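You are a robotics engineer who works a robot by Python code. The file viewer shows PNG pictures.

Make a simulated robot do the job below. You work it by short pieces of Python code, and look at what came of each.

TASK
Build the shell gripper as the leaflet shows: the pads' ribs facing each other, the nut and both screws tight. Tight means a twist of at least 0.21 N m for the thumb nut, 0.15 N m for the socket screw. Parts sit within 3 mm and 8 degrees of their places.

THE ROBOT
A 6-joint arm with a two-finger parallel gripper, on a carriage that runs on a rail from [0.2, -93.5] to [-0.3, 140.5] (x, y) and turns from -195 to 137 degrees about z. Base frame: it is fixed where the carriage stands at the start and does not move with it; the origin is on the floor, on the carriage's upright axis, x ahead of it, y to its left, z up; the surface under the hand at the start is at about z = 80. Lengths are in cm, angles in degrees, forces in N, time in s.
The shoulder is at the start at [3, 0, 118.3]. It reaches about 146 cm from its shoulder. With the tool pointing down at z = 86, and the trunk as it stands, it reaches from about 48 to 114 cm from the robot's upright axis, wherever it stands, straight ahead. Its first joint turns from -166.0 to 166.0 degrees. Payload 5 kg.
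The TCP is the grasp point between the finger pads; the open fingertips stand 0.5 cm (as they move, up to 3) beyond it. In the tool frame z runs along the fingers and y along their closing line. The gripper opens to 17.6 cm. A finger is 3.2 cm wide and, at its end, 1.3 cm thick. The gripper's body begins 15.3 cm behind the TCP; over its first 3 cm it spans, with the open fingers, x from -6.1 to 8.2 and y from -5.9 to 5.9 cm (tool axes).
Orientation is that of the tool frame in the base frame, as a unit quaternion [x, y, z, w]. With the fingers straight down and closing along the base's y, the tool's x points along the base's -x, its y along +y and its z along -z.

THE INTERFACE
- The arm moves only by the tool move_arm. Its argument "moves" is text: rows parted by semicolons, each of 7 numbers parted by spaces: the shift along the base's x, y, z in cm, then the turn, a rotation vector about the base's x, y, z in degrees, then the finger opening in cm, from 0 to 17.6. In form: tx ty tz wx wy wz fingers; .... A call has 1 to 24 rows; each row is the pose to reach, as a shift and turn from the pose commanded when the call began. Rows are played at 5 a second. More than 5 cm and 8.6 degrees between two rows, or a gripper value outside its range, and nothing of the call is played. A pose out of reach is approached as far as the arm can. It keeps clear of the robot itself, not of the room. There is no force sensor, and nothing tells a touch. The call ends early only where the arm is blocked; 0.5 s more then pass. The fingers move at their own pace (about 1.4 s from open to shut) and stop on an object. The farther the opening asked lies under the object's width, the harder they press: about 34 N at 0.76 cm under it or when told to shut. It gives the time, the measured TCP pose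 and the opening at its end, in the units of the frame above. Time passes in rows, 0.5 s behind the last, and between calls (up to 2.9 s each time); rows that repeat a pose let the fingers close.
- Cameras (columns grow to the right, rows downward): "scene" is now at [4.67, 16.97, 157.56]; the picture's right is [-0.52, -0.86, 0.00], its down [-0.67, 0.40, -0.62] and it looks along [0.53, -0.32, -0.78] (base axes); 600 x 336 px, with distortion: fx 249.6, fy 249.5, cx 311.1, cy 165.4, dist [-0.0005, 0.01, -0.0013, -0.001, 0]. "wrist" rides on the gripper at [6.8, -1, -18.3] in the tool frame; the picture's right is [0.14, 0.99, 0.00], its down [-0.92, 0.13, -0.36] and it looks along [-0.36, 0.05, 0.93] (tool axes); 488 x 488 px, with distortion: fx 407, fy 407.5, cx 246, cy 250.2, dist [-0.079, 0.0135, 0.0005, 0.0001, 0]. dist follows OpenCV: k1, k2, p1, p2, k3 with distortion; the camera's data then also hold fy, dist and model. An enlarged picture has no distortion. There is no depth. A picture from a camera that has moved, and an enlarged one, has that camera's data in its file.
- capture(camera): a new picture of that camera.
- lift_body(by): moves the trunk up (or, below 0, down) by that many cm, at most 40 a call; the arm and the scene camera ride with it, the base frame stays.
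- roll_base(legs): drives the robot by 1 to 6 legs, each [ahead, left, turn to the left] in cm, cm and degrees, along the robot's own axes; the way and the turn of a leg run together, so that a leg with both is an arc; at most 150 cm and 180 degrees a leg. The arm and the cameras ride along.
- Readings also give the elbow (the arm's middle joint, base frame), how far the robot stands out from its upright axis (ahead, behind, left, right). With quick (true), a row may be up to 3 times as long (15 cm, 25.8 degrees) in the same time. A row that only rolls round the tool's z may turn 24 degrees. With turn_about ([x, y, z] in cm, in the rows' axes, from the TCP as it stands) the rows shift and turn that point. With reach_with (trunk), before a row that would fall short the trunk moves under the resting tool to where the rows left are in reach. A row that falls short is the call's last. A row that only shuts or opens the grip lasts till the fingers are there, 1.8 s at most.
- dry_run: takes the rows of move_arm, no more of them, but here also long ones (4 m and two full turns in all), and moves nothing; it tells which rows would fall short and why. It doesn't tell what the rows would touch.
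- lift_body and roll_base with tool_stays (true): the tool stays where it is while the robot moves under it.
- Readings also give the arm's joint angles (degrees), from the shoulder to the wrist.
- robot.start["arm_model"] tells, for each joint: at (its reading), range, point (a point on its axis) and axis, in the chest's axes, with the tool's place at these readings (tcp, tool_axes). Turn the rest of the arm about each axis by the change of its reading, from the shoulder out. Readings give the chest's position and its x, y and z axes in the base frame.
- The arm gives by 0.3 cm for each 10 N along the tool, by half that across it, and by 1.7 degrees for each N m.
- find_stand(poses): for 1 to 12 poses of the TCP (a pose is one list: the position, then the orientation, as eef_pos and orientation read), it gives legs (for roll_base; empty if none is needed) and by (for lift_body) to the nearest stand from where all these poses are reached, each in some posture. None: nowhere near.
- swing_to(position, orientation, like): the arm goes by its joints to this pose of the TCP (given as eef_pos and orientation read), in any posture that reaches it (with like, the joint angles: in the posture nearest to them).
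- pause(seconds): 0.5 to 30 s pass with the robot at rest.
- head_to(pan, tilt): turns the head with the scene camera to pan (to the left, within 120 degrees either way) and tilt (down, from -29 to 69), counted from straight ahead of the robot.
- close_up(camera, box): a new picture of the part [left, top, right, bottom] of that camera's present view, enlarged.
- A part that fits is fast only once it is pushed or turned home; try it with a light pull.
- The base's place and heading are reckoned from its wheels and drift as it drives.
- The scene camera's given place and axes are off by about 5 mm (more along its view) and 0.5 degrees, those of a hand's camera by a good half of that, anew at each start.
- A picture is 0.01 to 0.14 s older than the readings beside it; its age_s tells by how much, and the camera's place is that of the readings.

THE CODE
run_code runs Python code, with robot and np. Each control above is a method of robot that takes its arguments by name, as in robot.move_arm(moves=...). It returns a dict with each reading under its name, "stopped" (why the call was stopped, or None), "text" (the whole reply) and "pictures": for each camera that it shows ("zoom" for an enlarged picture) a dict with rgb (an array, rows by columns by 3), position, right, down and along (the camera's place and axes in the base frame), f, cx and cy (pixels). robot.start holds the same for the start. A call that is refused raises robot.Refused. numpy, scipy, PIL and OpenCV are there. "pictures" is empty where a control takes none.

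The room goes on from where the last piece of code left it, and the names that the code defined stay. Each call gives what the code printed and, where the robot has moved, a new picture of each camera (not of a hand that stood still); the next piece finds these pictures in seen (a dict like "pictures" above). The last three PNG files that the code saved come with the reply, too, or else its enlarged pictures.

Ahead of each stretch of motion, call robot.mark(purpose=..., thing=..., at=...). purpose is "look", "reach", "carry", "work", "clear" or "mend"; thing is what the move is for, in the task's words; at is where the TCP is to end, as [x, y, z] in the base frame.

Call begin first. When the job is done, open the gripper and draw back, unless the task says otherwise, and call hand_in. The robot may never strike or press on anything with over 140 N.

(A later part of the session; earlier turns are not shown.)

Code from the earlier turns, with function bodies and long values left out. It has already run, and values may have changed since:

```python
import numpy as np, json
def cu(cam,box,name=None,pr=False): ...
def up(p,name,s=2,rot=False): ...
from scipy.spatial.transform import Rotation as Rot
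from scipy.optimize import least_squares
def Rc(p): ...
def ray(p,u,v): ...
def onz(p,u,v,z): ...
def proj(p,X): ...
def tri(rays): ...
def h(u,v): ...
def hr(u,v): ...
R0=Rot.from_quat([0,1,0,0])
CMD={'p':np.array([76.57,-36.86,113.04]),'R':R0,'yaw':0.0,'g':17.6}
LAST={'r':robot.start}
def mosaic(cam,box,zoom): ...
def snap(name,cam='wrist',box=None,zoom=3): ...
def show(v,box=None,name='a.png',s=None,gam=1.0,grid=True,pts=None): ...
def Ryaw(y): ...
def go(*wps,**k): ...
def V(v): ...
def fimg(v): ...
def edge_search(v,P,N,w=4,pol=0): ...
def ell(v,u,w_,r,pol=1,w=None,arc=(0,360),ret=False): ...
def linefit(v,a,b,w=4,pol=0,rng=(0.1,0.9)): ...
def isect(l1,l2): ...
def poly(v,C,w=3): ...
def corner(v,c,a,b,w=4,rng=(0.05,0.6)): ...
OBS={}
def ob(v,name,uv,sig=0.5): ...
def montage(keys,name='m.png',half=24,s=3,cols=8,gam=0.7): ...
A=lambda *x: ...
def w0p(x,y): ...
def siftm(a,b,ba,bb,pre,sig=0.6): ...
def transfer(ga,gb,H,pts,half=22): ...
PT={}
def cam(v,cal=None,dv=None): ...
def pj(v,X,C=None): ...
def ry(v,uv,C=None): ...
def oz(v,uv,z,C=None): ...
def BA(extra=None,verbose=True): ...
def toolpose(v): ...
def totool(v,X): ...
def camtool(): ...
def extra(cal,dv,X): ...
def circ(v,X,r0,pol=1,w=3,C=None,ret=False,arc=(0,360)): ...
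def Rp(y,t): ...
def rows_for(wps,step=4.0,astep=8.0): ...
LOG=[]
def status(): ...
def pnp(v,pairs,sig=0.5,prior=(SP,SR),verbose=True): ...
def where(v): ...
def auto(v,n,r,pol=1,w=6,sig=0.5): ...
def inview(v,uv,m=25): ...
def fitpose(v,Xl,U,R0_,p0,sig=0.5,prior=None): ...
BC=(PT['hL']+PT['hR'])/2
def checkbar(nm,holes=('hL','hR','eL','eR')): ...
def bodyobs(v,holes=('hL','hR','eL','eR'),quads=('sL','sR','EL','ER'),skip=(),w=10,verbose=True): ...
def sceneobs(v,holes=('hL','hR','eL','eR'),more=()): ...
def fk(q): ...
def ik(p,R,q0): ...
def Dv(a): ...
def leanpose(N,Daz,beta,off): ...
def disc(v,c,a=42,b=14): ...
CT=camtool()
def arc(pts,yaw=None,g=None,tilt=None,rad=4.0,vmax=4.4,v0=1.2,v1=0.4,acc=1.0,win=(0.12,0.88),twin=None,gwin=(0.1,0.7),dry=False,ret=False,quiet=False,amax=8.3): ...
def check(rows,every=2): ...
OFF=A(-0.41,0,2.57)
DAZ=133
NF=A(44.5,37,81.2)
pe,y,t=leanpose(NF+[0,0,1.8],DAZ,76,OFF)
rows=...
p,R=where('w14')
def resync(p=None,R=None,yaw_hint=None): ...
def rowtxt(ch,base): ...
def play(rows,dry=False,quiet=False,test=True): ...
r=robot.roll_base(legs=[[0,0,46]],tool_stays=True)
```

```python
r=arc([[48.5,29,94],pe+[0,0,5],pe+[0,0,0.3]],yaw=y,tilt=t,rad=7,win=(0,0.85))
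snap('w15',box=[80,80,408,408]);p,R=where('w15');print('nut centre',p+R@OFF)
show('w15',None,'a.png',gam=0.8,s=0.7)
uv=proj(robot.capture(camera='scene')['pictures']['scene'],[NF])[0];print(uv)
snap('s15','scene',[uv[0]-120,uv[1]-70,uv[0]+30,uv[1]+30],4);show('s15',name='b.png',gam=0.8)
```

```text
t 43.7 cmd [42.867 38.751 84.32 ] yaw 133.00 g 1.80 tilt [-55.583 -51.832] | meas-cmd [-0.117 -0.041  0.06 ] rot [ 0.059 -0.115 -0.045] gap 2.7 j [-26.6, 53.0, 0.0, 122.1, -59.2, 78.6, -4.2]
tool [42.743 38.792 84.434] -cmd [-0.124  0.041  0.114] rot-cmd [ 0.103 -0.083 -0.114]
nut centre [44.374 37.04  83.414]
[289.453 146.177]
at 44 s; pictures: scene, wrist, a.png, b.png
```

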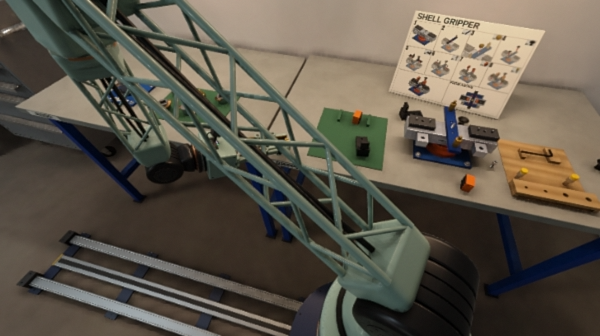

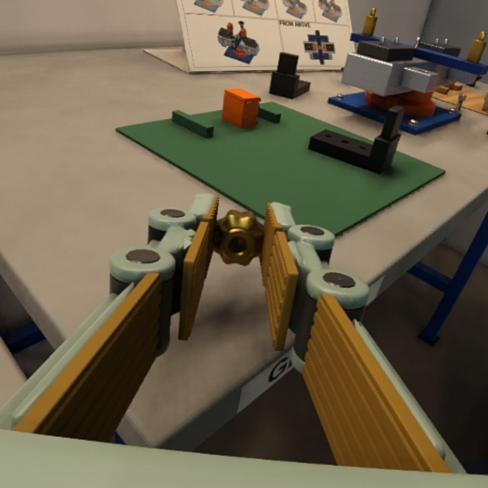

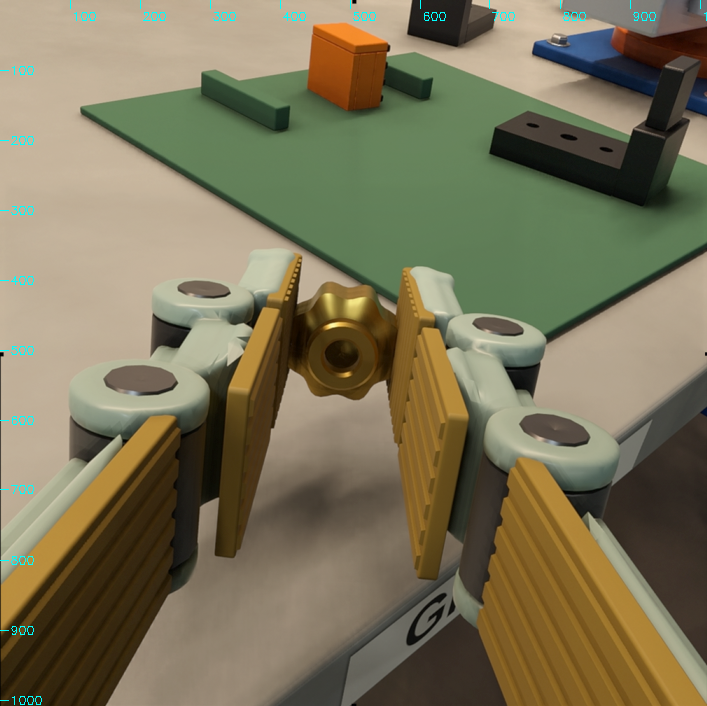

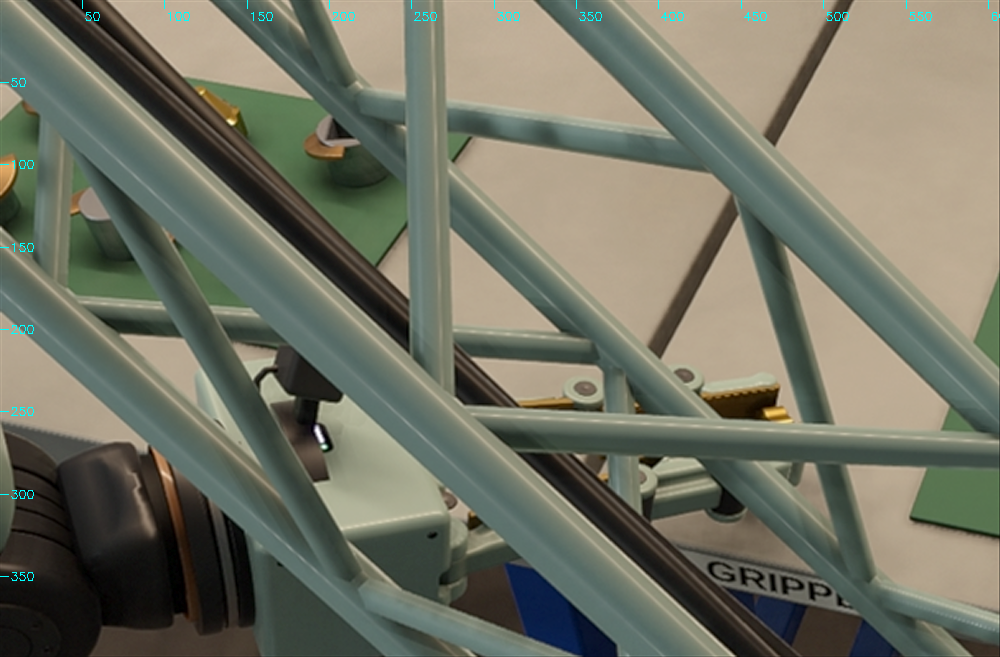

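```python
snap('w15f',box=[100,0,488,250],zoom=4)
pnp('w15',[(PT['jA1'],ell('w15',569/.7,137/.7,7,1,7)),(PT['jA2'],ell('w15',532/.7,125/.7,6,1,6))],sig=1.5,prior=(0.15,0.1));p,R=where('w15');print('nut centre',p+R@OFF)
dz=(p+R@OFF)[2]-81.27
go(dict(d=[0,0,-(dz-0.4)],step=0.6),dict(d=[0,0,-0.4],n=2))
snap('w16',box=[80,80,408,408]);p,R=where('w16');print('nut centre',p+R@OFF)
show('w16',None,'a.png',gam=0.8,s=0.7)
```

```text
pnp w15 [-0.039  0.108  0.038 -0.04  -0.016  0.004] res [0.2 0.2]
tool [42.735 38.84  84.308] -cmd [-0.132  0.089 -0.012] rot-cmd [ 0.141 -0.063 -0.11 ]
nut centre [44.366 37.089 83.286]
t 44.8 cmd [42.867 38.751 82.304] yaw 133.00 g 1.80 tilt [-55.583 -51.832] | meas-cmd [-0.077  0.009  0.146] rot [-0.024 -0.079 -0.11 ] gap 2.7 j [-26.6, 54.9, 0.0, 121.5, -59.5, 77.9, -3.1]
tool [42.845 38.883 82.247] -cmd [-0.022  0.132 -0.057] rot-cmd [ 0.035 -0.071 -0.094]
nut centre [44.477 37.13  81.228]
at 45 s; pictures: scene, wrist, a.png
```

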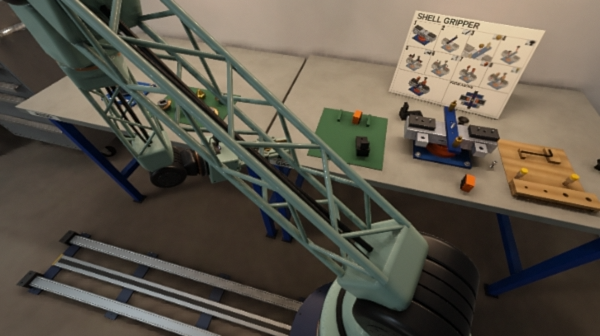

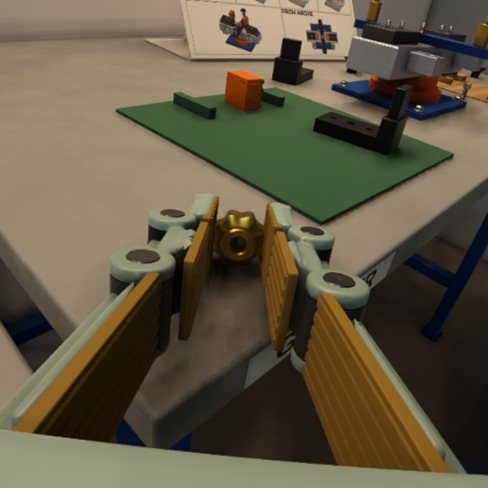

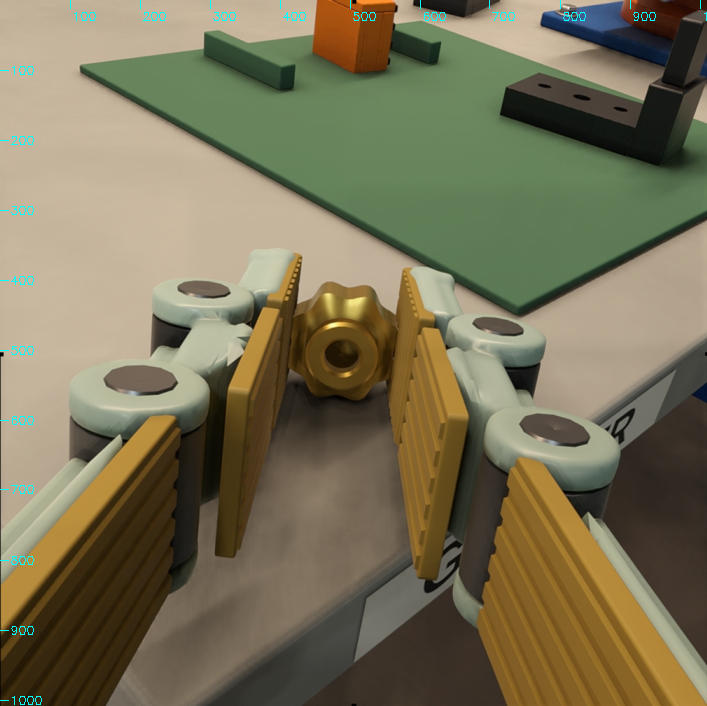

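```python
go(dict(g=2.5),dict(g=2.85),dict(g=3.2),dict(g=4.0))
snap('w17',box=[160,160,323,323]);p,R=where('w17')
show('w17',None,'a.png',gam=0.8,s=1.5)
```

```text
t 46.2 cmd [42.867 38.751 82.304] yaw 133.00 g 4.00 tilt [-55.583 -51.832] | meas-cmd [-0.097  0.019 -0.164] rot [ 0.206 -0.179 -0.063] gap 3.94 j [-26.5, 54.9, 0.0, 121.6, -59.6, 77.7, -2.8]
tool [42.839 38.888 82.385] -cmd [-0.028  0.137  0.082] rot-cmd [ 0.231 -0.134  0.005]
at 46 s; pictures: scene, wrist, a.png
```

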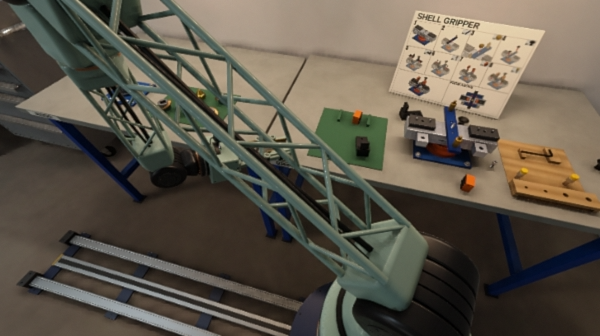

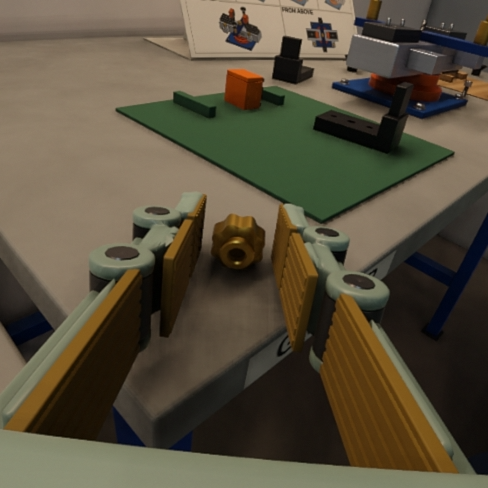

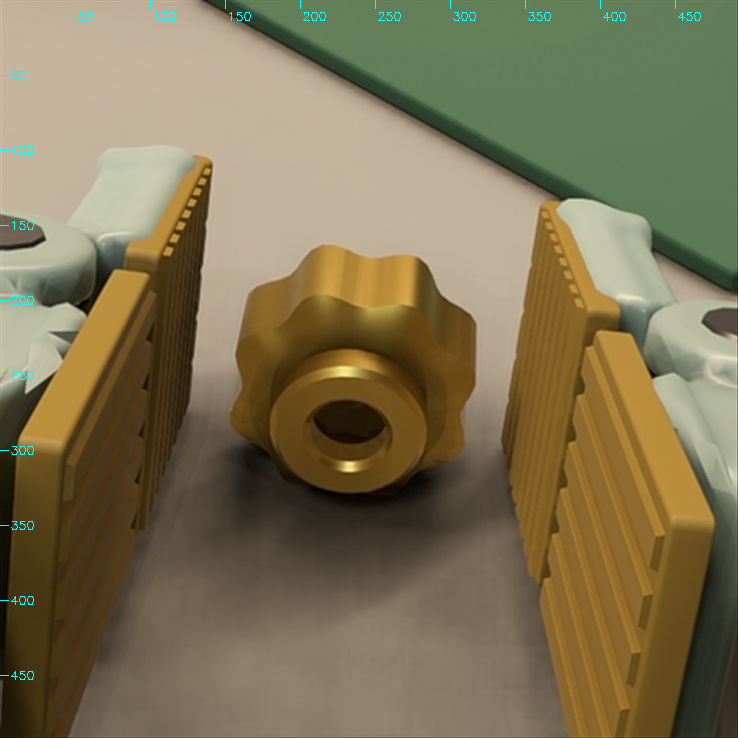

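```python
for v in('w16','w17'):
    prs=[]
    for n,rr in(('jA1',.44),('jA2',.337)):
        X,r=circ(v if v=='w16' else 'w16',PT[n],rr,1,6);print(X,r)
Xc=oz('w17',(232.5,286),81.2);D=Dv(DAZ);N1=Xc-1.45*D;print(Xc,N1)
def swing(N0,N1,Daz,b0,b1,off0,off1,lift,g=None,astep=8.0,endlift=0,startlift=0):
    n=int(np.ceil(abs(b1-b0)/astep))+2;rows=[];g0=CMD['g'];g=g0 if g is None else g
    w=np.r_[0.4,0.8,np.ones(n-4),0.8,0.4];f=np.cumsum(w)/w.sum()
    for i,s in enumerate(f):
        hh=lift*min(1,(i+1)/2.5,max(0,(n-1-i))/3.0)+endlift*s+startlift*(1-s)
        p,y,t=leanpose(np.array(N0)+(np.array(N1)-np.array(N0))*s+[0,0,hh],Daz,b0+(b1-b0)*s,off0+(off1-off0)*s);rows.append((p,y,g0+(g-g0)*min(1,s*2),t))
    return rows
OFF2=A(-0.05,0,2.72)
N0=CMD['p']+CMD['R'].apply(OFF)
rows=swing(N0,A(N1[0],N1[1]-0.1,81.2),DAZ,76,-40,OFF,OFF2,1.0,g=4.4,endlift=1.2)
LAST['r']['joint angles'][0]-=46.1;check(rows,3);LAST['r']['joint angles'][0]+=46.1
r=play(rows)
snap('w18',box=[120,120,368,368]);p,R=where('w18');show('w18',None,'a.png',gam=0.8,s=1.2)
snap('s18','scene',[250,110,350,166],6);show('s18',name='b.png',gam=0.8)
```

```text
[52.487 12.91  81.607] 0.4214058933299589
[54.46  13.272 81.606] 0.32484005993158227
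[52.487 12.91  81.607] 0.4214058933299589
[54.46  13.272 81.606] 0.32484005993158227
[43.435 38.279 81.2  ] [44.424 37.219 81.2  ]
0 [42.9 38.7 82.8] 133 [-53. -50.] [-74.  53.   0. 120. -58.  77.  -6.]
3 [43.2 38.4 84.4] 133 [-38. -35.] [-69.  41.   0. 125. -56.  59. -15.]
6 [43.7 37.8 85.2] 133 [-21. -20.] [-59.  31.   0. 128. -47.  40. -32.]
9 [44.4 37.2 85.6] 133 [-5. -5.] [-46.  26.   0. 130. -16.  25. -73.]
12 [45.  36.5 85.7] 133 [12. 11.] [ -32.   27.    0.  129.   32.   31. -130.]
15 [45.6 35.9 84.8] 133 [27. 25.] [ -21.   34.    0.  126.   49.   47. -155.]
16 [45.6 35.8 84.5] 133 [29. 27.] [ -19.   36.    0.  126.   51.   50. -158.]
17 max step [0.692 7.532] jmin [ -74.   26.    0.  120.  -58.   25. -158.] jmax [-19.  53.   0. 130.  51.  77.  -6.]
t 50.2 cmd [45.643 35.812 84.452] yaw 133.00 g 4.40 tilt [29.254 27.28 ] | meas-cmd [ 0.027 -0.122  0.038] rot [-0.201 -0.16   0.147] gap 4.26 j [29.0, 35.9, 0.0, 125.6, 48.6, 50.2, -158.2]
tool [45.606 35.723 84.477] -cmd [-0.037 -0.089  0.025] rot-cmd [-0.17  -0.003  0.02 ]
at 50 s; pictures: scene, wrist, a.png, b.png
```

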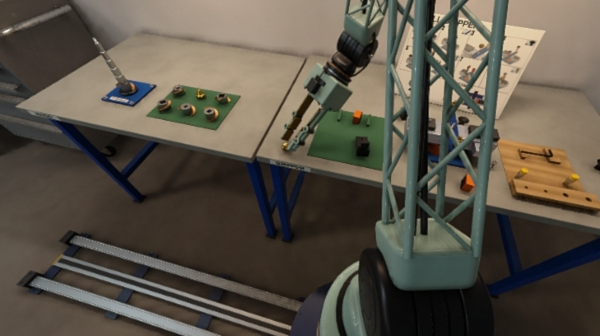

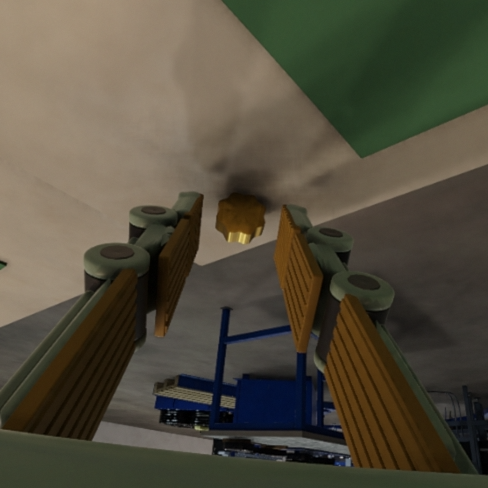

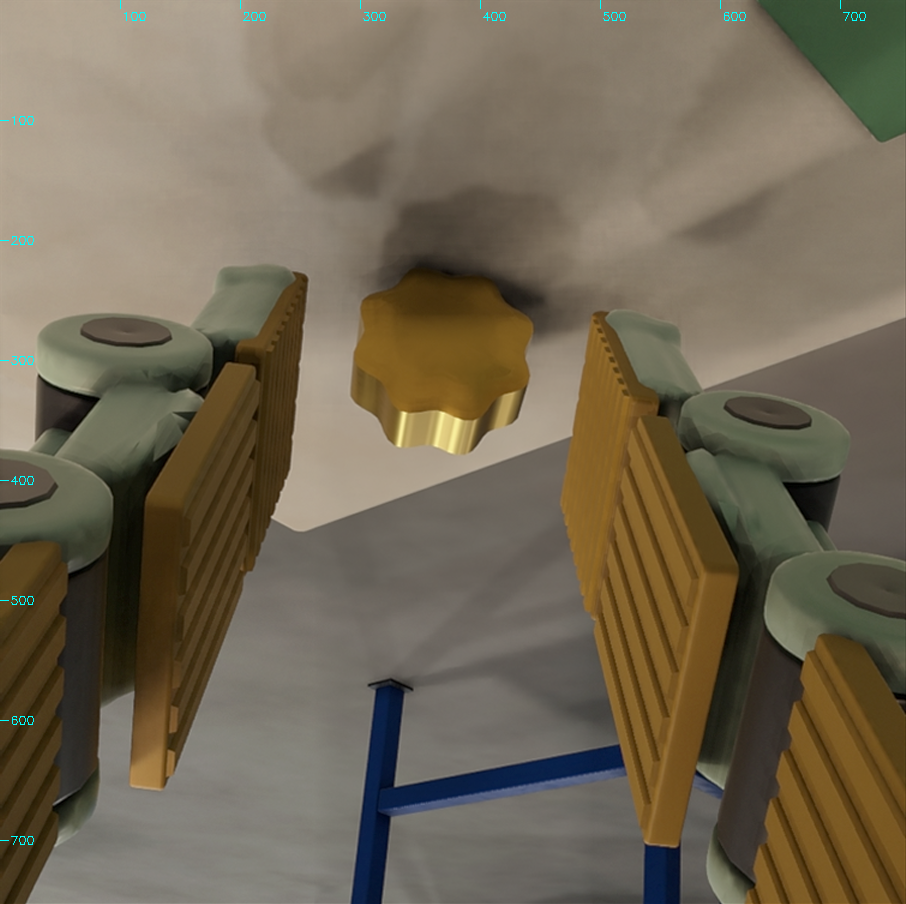

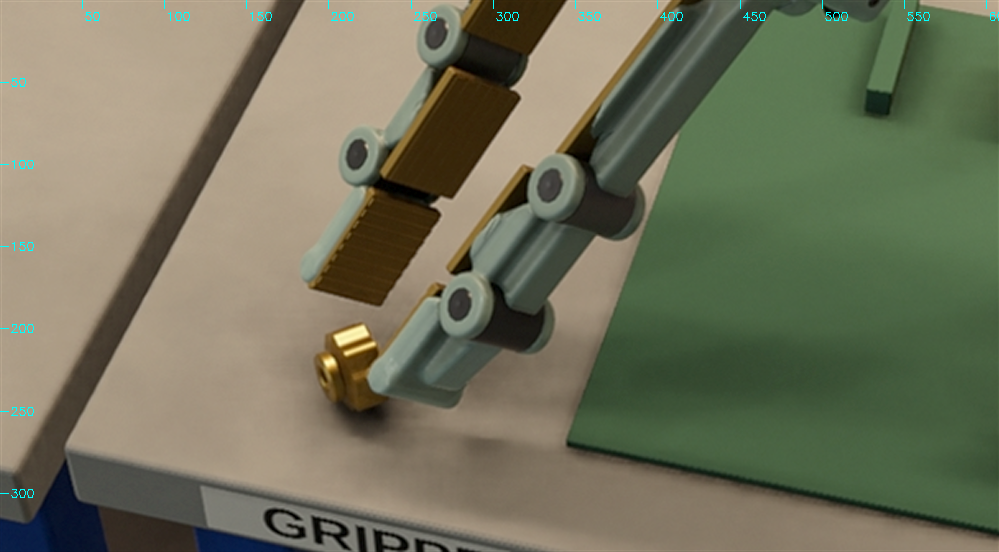

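```python
Xf=oz('w18',(367,286),81.19);N2=Xf+0.6*D;print(Xf,N2,totool('w18',N2))
print(tri([ry('w18',(367,286)),ry('s18',A(366,365)/1.65)]))
OFF2=A(0.0,0,2.76)
d=R@(totool('w18',N2)-OFF2);print(d)
go(dict(d=d*[1,1,0.4]),dict(d=d*[0,0,0.6],n=2))
snap('w19',box=[160,160,323,323]);p,R=where('w19');show('w19',None,'a.png',gam=0.8,s=1.2,pts=pj('w19',[Xf]))
print(totool('w19',N2))
```

```text
[44.203 37.281 81.19 ] [43.794 37.72  81.19 ] [ 0.038 -0.044  4.251]
(array([44.173, 37.382, 81.179]), [0.066, 0.066])
[-0.602  0.706 -1.169]
t 51.2 cmd [45.041 36.518 83.283] yaw 133.00 g 4.40 tilt [29.254 27.28 ] | meas-cmd [0.059 0.122 0.127] rot [-0.336 -0.101  0.084] gap 4.26 j [28.0, 36.9, 0.0, 126.1, 50.2, 49.1, -159.3]
tool [45.123 36.677 83.377] -cmd [0.082 0.159 0.094] rot-cmd [-0.009 -0.066 -0.011]
[0.124 0.263 2.748]
at 51 s; pictures: scene, wrist, a.png
```

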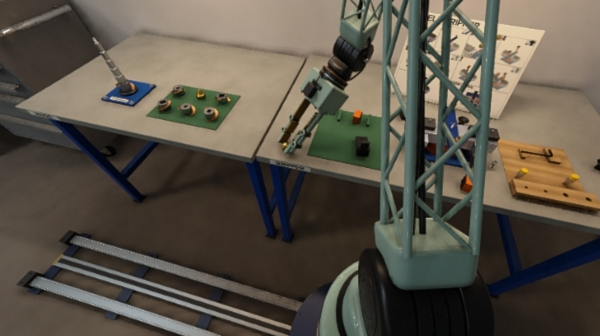

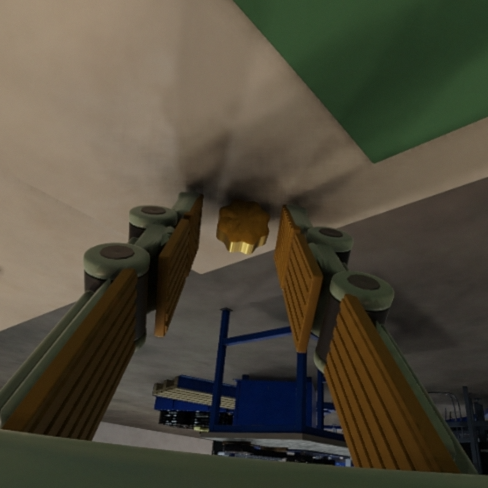

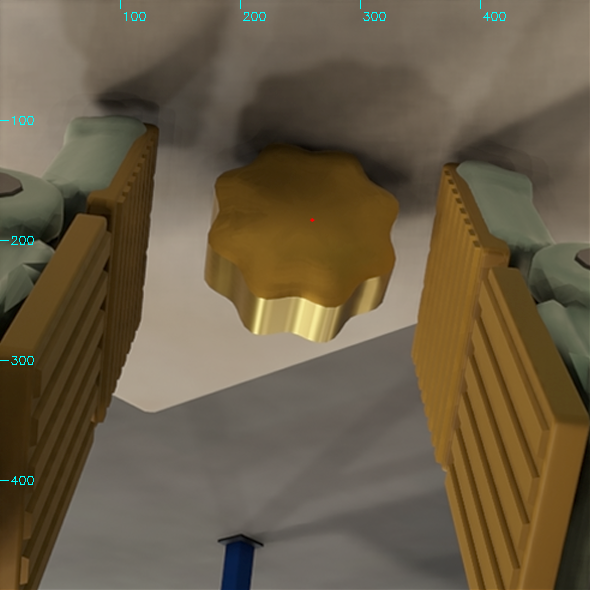

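```python
Xf=oz('w19',(253,188),81.19);OFF2=totool('w19',Xf+0.6*D);print(OFF2)
go(dict(d=R@A(0,OFF2[1],0),g=3.4),dict(g=1.8))
OFF2[1]=0
N0=CMD['p']+CMD['R'].apply(OFF2);print(N0)
rows=swing(N0,A(45.2,36.6,81.3),DAZ,-40,45,OFF2,OFF2,1.6,endlift=0.7)
r=play(rows)
snap('w20',box=[120,0,488,368]);p,R=where('w20');show('w20',None,'a.png',gam=0.8,s=0.8);print(p+R@OFF2)
snap('s20','scene',[250,110,350,166],6);show('s20',name='b.png',gam=0.8)
```

```text
[-0.021  0.158  2.87 ]
t 51.8 cmd [44.925 36.41  83.283] yaw 133.00 g 1.80 tilt [29.254 27.28 ] | meas-cmd [ 0.125  0.08  -0.043] rot [-0.222 -0.108  0.005] gap 2.7 j [28.1, 36.9, 0.0, 126.3, 50.3, 48.9, -159.6]
[43.656 37.771 81.098]
t 55.0 cmd [43.826 38.073 84.045] yaw 133.00 g 1.80 tilt [-32.911 -30.69 ] | meas-cmd [ 0.084 -0.063  0.185] rot [-0.104 -0.089  0.03 ] gap 2.7 j [-18.0, 37.5, 0.0, 128.3, -57.5, 51.5, -16.9]
tool [43.785 38.042 84.146] -cmd [-0.041 -0.031  0.101] rot-cmd [ 0.016 -0.008  0.012]
[45.16  36.57  82.101]
at 55 s; pictures: scene, wrist, a.png, b.png
```

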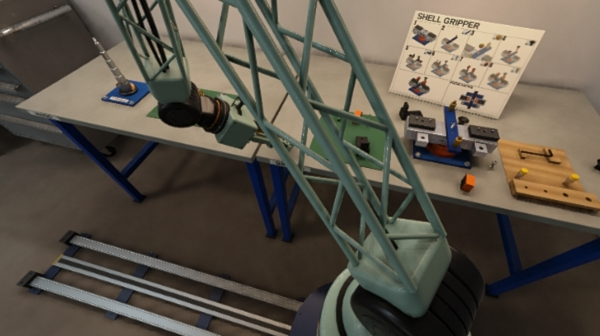

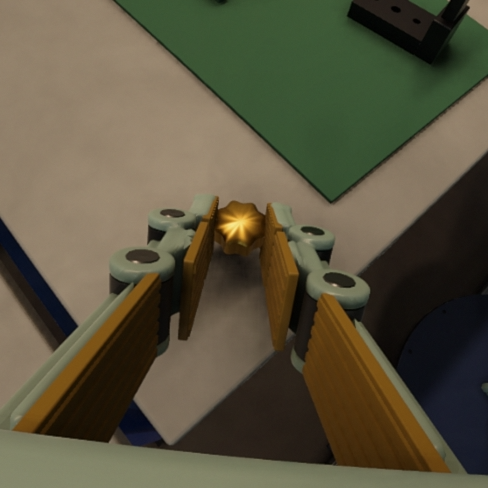

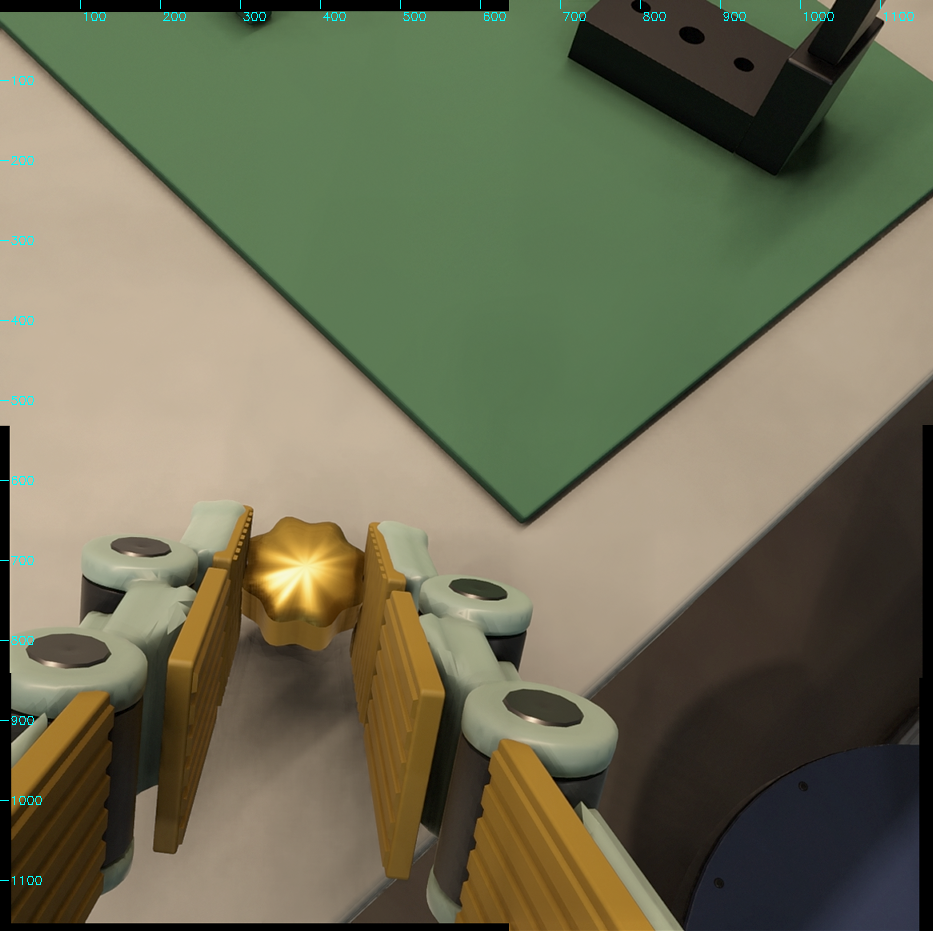

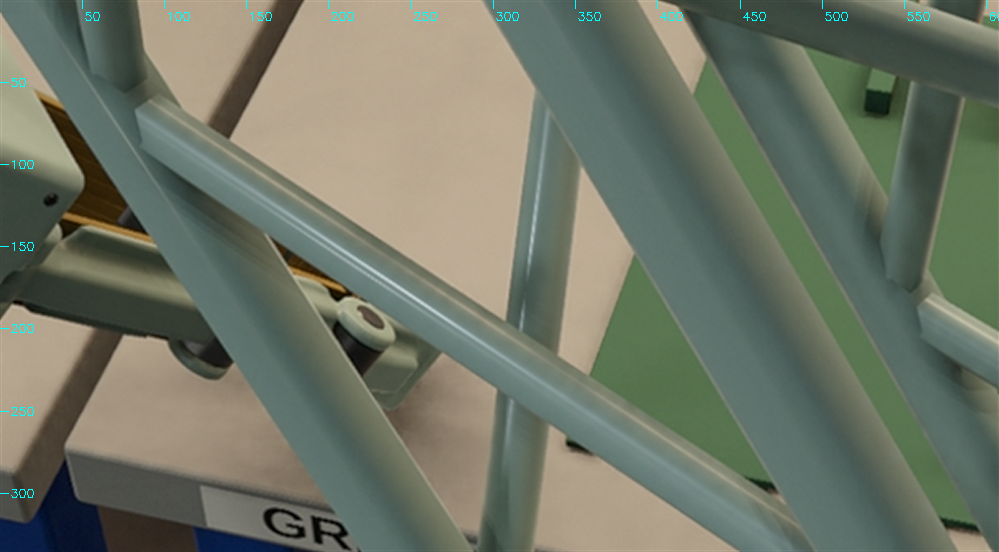

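```python
go(dict(d=[0,0,-0.55]),dict(d=[0,0,-0.27]),dict(n=1),dict(g=2.5),dict(g=2.85),dict(g=3.2),dict(g=4.2))
snap('w21',box=[160,160,323,323]);p,R=where('w21');show('w21',None,'a.png',gam=0.8,s=1.2)
```

```text
t 56.9 cmd [43.826 38.073 83.225] yaw 133.00 g 4.20 tilt [-32.911 -30.69 ] | meas-cmd [ 0.094 -0.053 -0.055] rot [ 0.075 -0.051 -0.044] gap 4.17 j [-18.0, 38.3, 0.0, 128.4, -58.1, 51.0, -15.9]
tool [43.814 38.052 83.279] -cmd [-0.012 -0.021  0.055] rot-cmd [ 0.003 -0.031 -0.062]
at 57 s; pictures: scene, wrist, a.png
```

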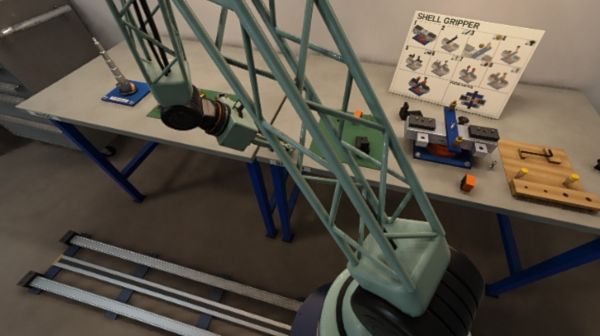

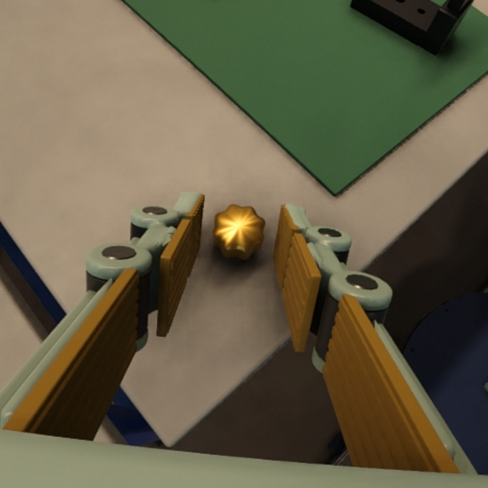

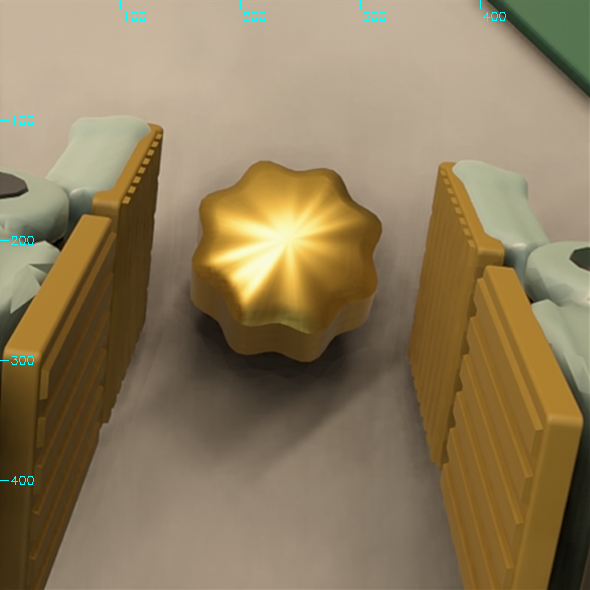

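```python
Xt=oz('w21',(238,202),81.82);print(Xt,totool('w21',Xt))
N0=CMD['p']+CMD['R'].apply(OFF2)
rows=swing(N0,A(Xt[0],Xt[1],81.22),DAZ,45,0,OFF2,A(0,0,2.3),0.7)
play(rows)
snap('w22',box=[200,190,281.3,271.3],zoom=6);p,R=where('w22');show('w22',None,'a.png',gam=0.8,s=1.6)
snap('s22','scene',[250,110,350,166],6);show('s22',name='b.png',gam=0.8)
```

```text
[45.071 36.822 81.82 ] [ 0.21  -0.081  2.274]
t 58.9 cmd [45.071 36.822 83.52 ] yaw 133.00 g 4.20 tilt [-0. -0.] | meas-cmd [-0.031  0.118  0.11 ] rot [-0.197 -0.165  0.076] gap 4.17 j [7.2, 27.3, 0.0, 131.2, -0.4, 21.5, -93.7]
tool [45.073 36.888 83.619] -cmd [0.002 0.066 0.099] rot-cmd [-0.035  0.021  0.09 ]
at 59 s; pictures: scene, wrist, a.png, b.png
```

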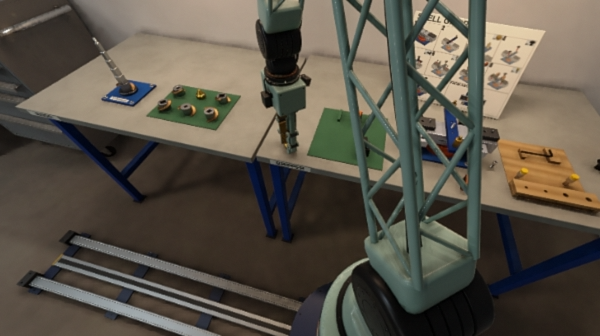

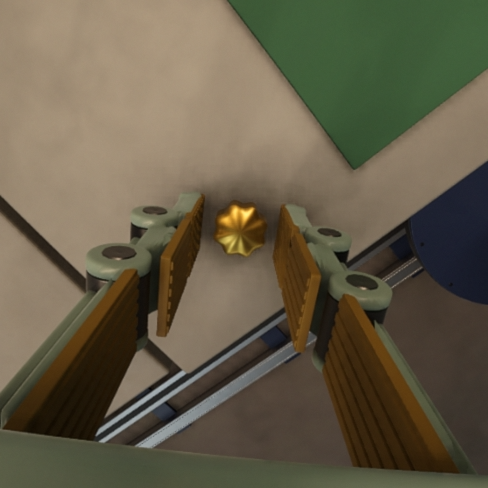

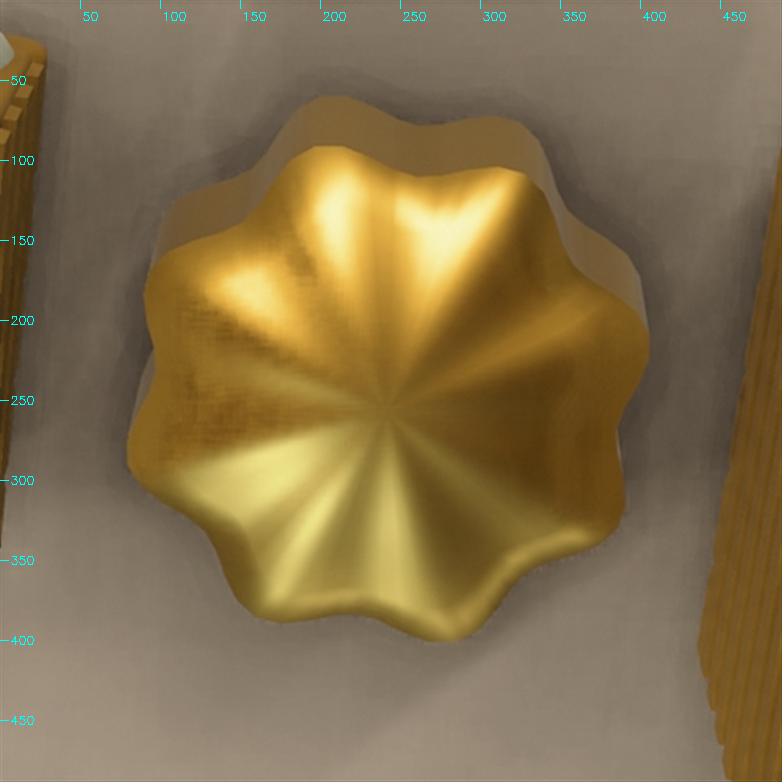

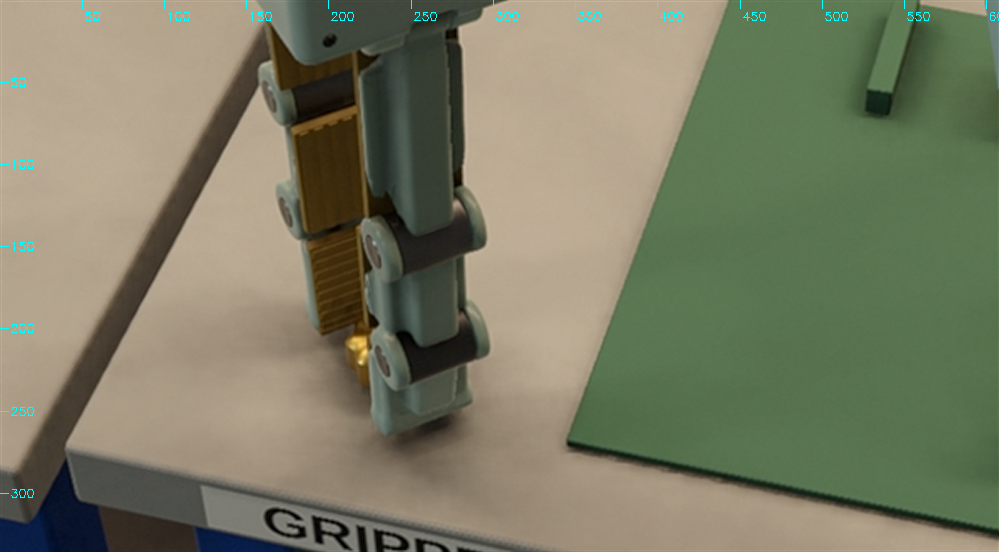

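```python
def toolz(v,uv,z):
    o,d=ry(v,uv,CT);return o+d*(z-o[2])/d[2]
def star(v,zt,c0=(0,0),a0=22.5,w=8,arcs=None,show_=None):
    """fit the 8-lobed top outline in the tool frame at tool depth zt"""
    x=np.array([c0[0],c0[1],1.39,0.11,np.radians(a0),0.0])
    th=np.linspace(0,2*np.pi,160,endpoint=False)
    if arcs: th=np.array([t for t in th if any((np.degrees(t)-a)%360<=(b-a) for a,b in arcs)])
    rad=lambda x,t:x[2]+x[3]*np.cos(8*(t-x[4]))+x[5]*np.cos(16*(t-x[4]))
    P3=lambda x,t:np.c_[x[0]+rad(x,t)*np.cos(t),x[1]+rad(x,t)*np.sin(t),np.full(len(t),zt)]
    for it in range(4):
        P=pj(v,P3(x,th),CT);T=pj(v,P3(x,th+0.005),CT)-P;N=np.c_[T[:,1],-T[:,0]];N/=np.linalg.norm(N,axis=1)[:,None]
        E,s=edge_search(v,P,N,w if it<1 else (5 if it<2 else 3),0);m=s>0.15*np.percentile(s,80)
        Q=np.array([toolz(v,e,zt) for e in E[m]])
        def res(x):
            d=Q[:,:2]-x[:2];return np.hypot(*d.T)-rad(x,np.arctan2(d[:,1],d[:,0]))
        f=least_squares(res,x,loss='cauchy',f_scale=0.01);x=f.x
    if show_: show(v,None,show_,gam=0.8,s=1.4,pts=E[m])
    return x[:2],x[2],x[3],np.degrees(x[4]),np.median(np.abs(f.fun))
L_=np.array([toolz('w22',u,1.8) for u in((205,91),(322,107),(405,215),(386,325),(283,401),(165,387),(80,285),(93,170))]);c=L_.mean(0);print(c,np.hypot(*(L_-c)[:,:2].T),np.degrees(np.arctan2((L_-c)[:,1],(L_-c)[:,0]))%45)
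print(toolz('w22',(241,256),1.7))
print(star('w22',1.8,c[:2],22.5,show_='a.png'))
```

```text
[0.109 0.022 1.8  ] [1.463 1.46  1.454 1.453 1.476 1.472 1.469 1.48 ] [25.091 20.567 24.85  21.5   23.437 20.799 24.563 21.857]
[0.082 0.014 1.7  ]
(array([0.105, 0.016]), np.float64(1.3740696315573457), np.float64(0.09818977238936656), np.float64(22.596936122465923), np.float64(0.0015819857738379461))
at 59 s; pictures: a.png
```

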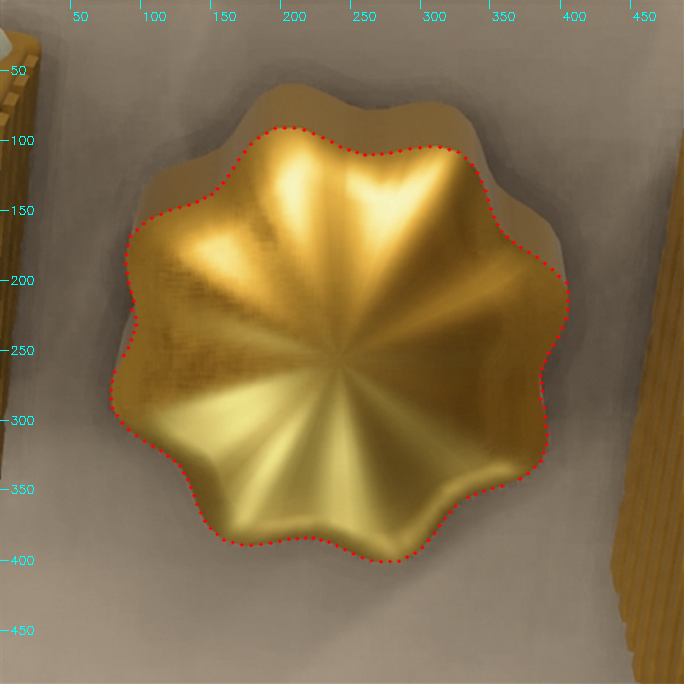

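```python
go(dict(d=R@A(0.1,0.016,0.06),g=3.4),dict(g=1.8))
snap('w23',box=[200,190,281.3,271.3],zoom=6);print(star('w23',1.72,(0,0),22.5,arcs=[(-50,50),(130,230)],show_='a.png'))
robot.mark(purpose='carry',thing='thumb nut',at=[59.15,-13.37,94.3])
arc([CMD['p']+[0,0,14]],yaw=160,win=(0.2,1.0),v1=1.0)
pb_=np.array(LAST['r']['eef_pos']);h0=LAST['r']['robot x, y, heading'];print(h0)
r=robot.roll_base(legs=[[0,0,-46.3]]);LAST['r']=r;print(r['text'])
```

```text
t 59.6 cmd [45.127 36.738 83.46 ] yaw 133.00 g 1.80 tilt [0. 0.] | meas-cmd [ 0.053 -0.068  0.13 ] rot [-0.151 -0.059  0.076] gap 2.69 j [7.3, 27.3, 0.0, 131.2, -0.4, 21.5, -93.9]
(array([-0.036, -0.02 ]), np.float64(1.36892469507632), np.float64(0.09794828712892185), np.float64(22.5259013691809), np.float64(0.0011652207410706161))
t 61.5 cmd [45.127 36.738 97.46 ] yaw 160.00 g 1.80 tilt [0. 0.] | meas-cmd [-0.077 -0.078 -0.11 ] rot [-0.113  0.02   0.077] gap 2.62 j [7.4, 15.9, 0.0, 125.3, 0.0, 38.8, -121.3]
[-0.02, -0.14, 46.1]
time: 63.8
eef_pos: [57.61, -7.36, 97.32]
orientation: [0.837, -0.547, 0.0, -0.003]
finger_gap: 2.62
joint angles: [7.7, 15.9, 0.0, 125.4, 0.6, 38.7, -121.9]
elbow: [24.86, -3.0, 164.85]
trunk travel left (down, up): [-0.1, 34.9]
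robot x, y, heading: [-0.01, -0.1, -0.3]
stands out: [64.6, 24.7, 163.6, 116.6]
chest position: [0.0, 0.1, 103.32]
chest axes: [[1.0, -0.0032, 0.0], [0.0032, 1.0, 0.0002], [0.0, -0.0002, 1.0]]
head pan, tilt: [-31.2, 51.4]
at 64 s; pictures: scene, wrist, a.png
```

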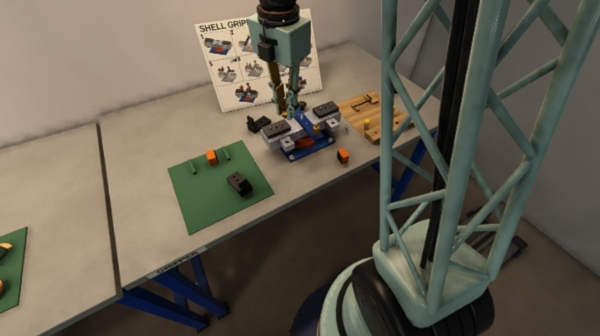

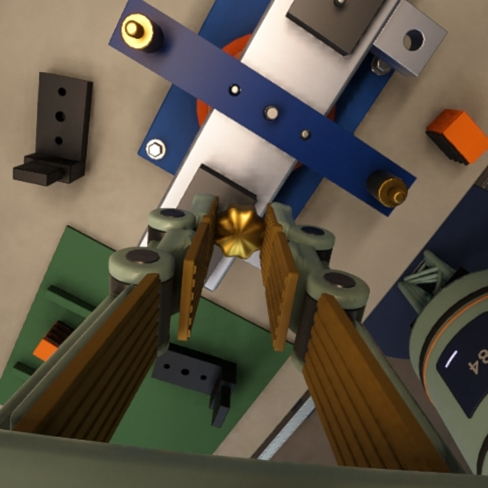

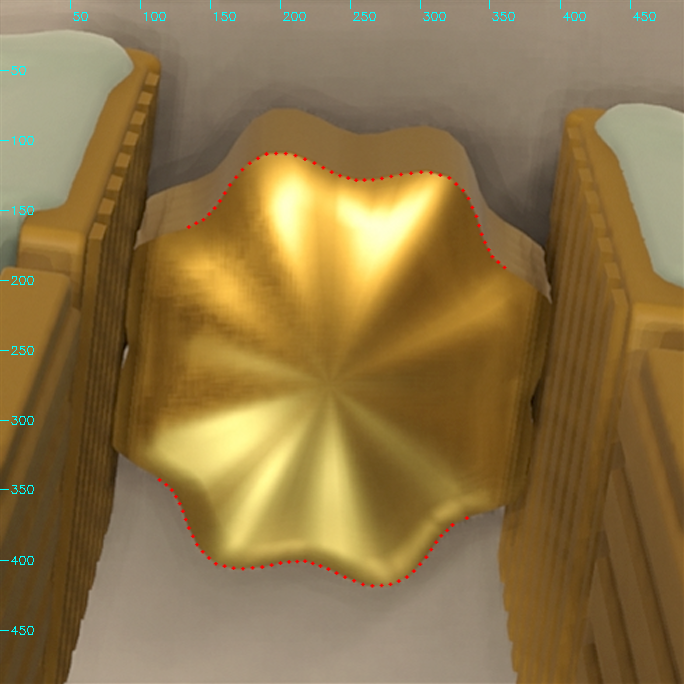

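```python
Rz=Rot.from_euler('z',-46.4,degrees=True)
CMD.update(p=Rz.apply(CMD['p'])+[0.01,0.04,0],yaw=CMD['yaw']-46.4);CMD['R']=Rp(CMD['yaw'],CMD['tilt']);status()
snap('w24')
bodyobs('w24',holes=('hR','eR'),quads=('sR','ER','sL'),skip=('sL1','sL2'),w=14);where('w24')
print('stud',oz('w24',ell('w24',*pj('w24',PT['stud'])[0],13,-1,4),PT['stud'][2]),PT['stud'],BC)
arc([[59.1,-13.3,97.0],[59.1,-13.3,95.2]],yaw=155,rad=2,win=(0,0.8),v0=0.8,v1=0.3,acc=0.6)
snap('w25');bodyobs('w25',skip=('sR1','sR2','sL0','sL3'),w=14);p,R=where('w25');show('w25',None,'a.png',s=0.7,pts=[OBS[k][0] for k in OBS if k[0]=='w25'])
snap('w25z',box=[200,190,281.3,271.3],zoom=6);st=star('w25z',1.76,(0,0),22.5,arcs=[(-50,50),(130,230)]);print(st)
print('nut bottom',p+R@A(*st[0],3.76),'stud',PT['stud'])
```

```text
t 63.8 cmd [57.735 -7.305 97.46 ] yaw 113.60 g 1.80 tilt [0. 0.] | meas-cmd [-0.125 -0.055 -0.14 ] rot [ 0.288 -0.188  0.069] gap 2.62 j [7.7, 15.9, 0.0, 125.4, 0.6, 38.7, -121.9]
pnp w24 [-0.122  0.014  0.116  0.018  0.001  0.01 ] res [0.2 0.1 1.  0.2 0.2 1.4 0.3]
tool [57.73  -7.419 97.399] -cmd [-0.005 -0.114 -0.061] rot-cmd [ 0.359 -0.084 -0.009]
stud [ 59.14  -13.365  90.738] [ 59.159 -13.382  90.738] [ 59.146 -13.361  89.845]
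t 65.9 cmd [ 59.1 -13.3  95.2] yaw 155.00 g 1.80 tilt [0. 0.] | meas-cmd [-0.28 -0.09 -0.03] rot [ 0.025  0.112 -0.294] gap 2.62 j [13.3, 19.2, 0.0, 123.6, 0.2, 37.4, -168.4]
pnp w25 [ 0.021 -0.112  0.008 -0.106 -0.052 -0.174] res [0.4 1.1 4.6 0.4 1.4 2.4 0.8 1.  0.3 3.4 1.3 0.9]
tool [ 59.064 -13.439  95.186] -cmd [-0.036 -0.139 -0.014] rot-cmd [ 0.302  0.288 -0.252]
(array([-0.046, -0.019]), np.float64(1.371738105011332), np.float64(0.0981715147758327), np.float64(22.556735173707104), np.float64(0.00156989919423145))
nut bottom [ 59.011 -13.383  91.426] stud [ 59.159 -13.382  90.738]
at 66 s; pictures: scene, wrist, a.png
```

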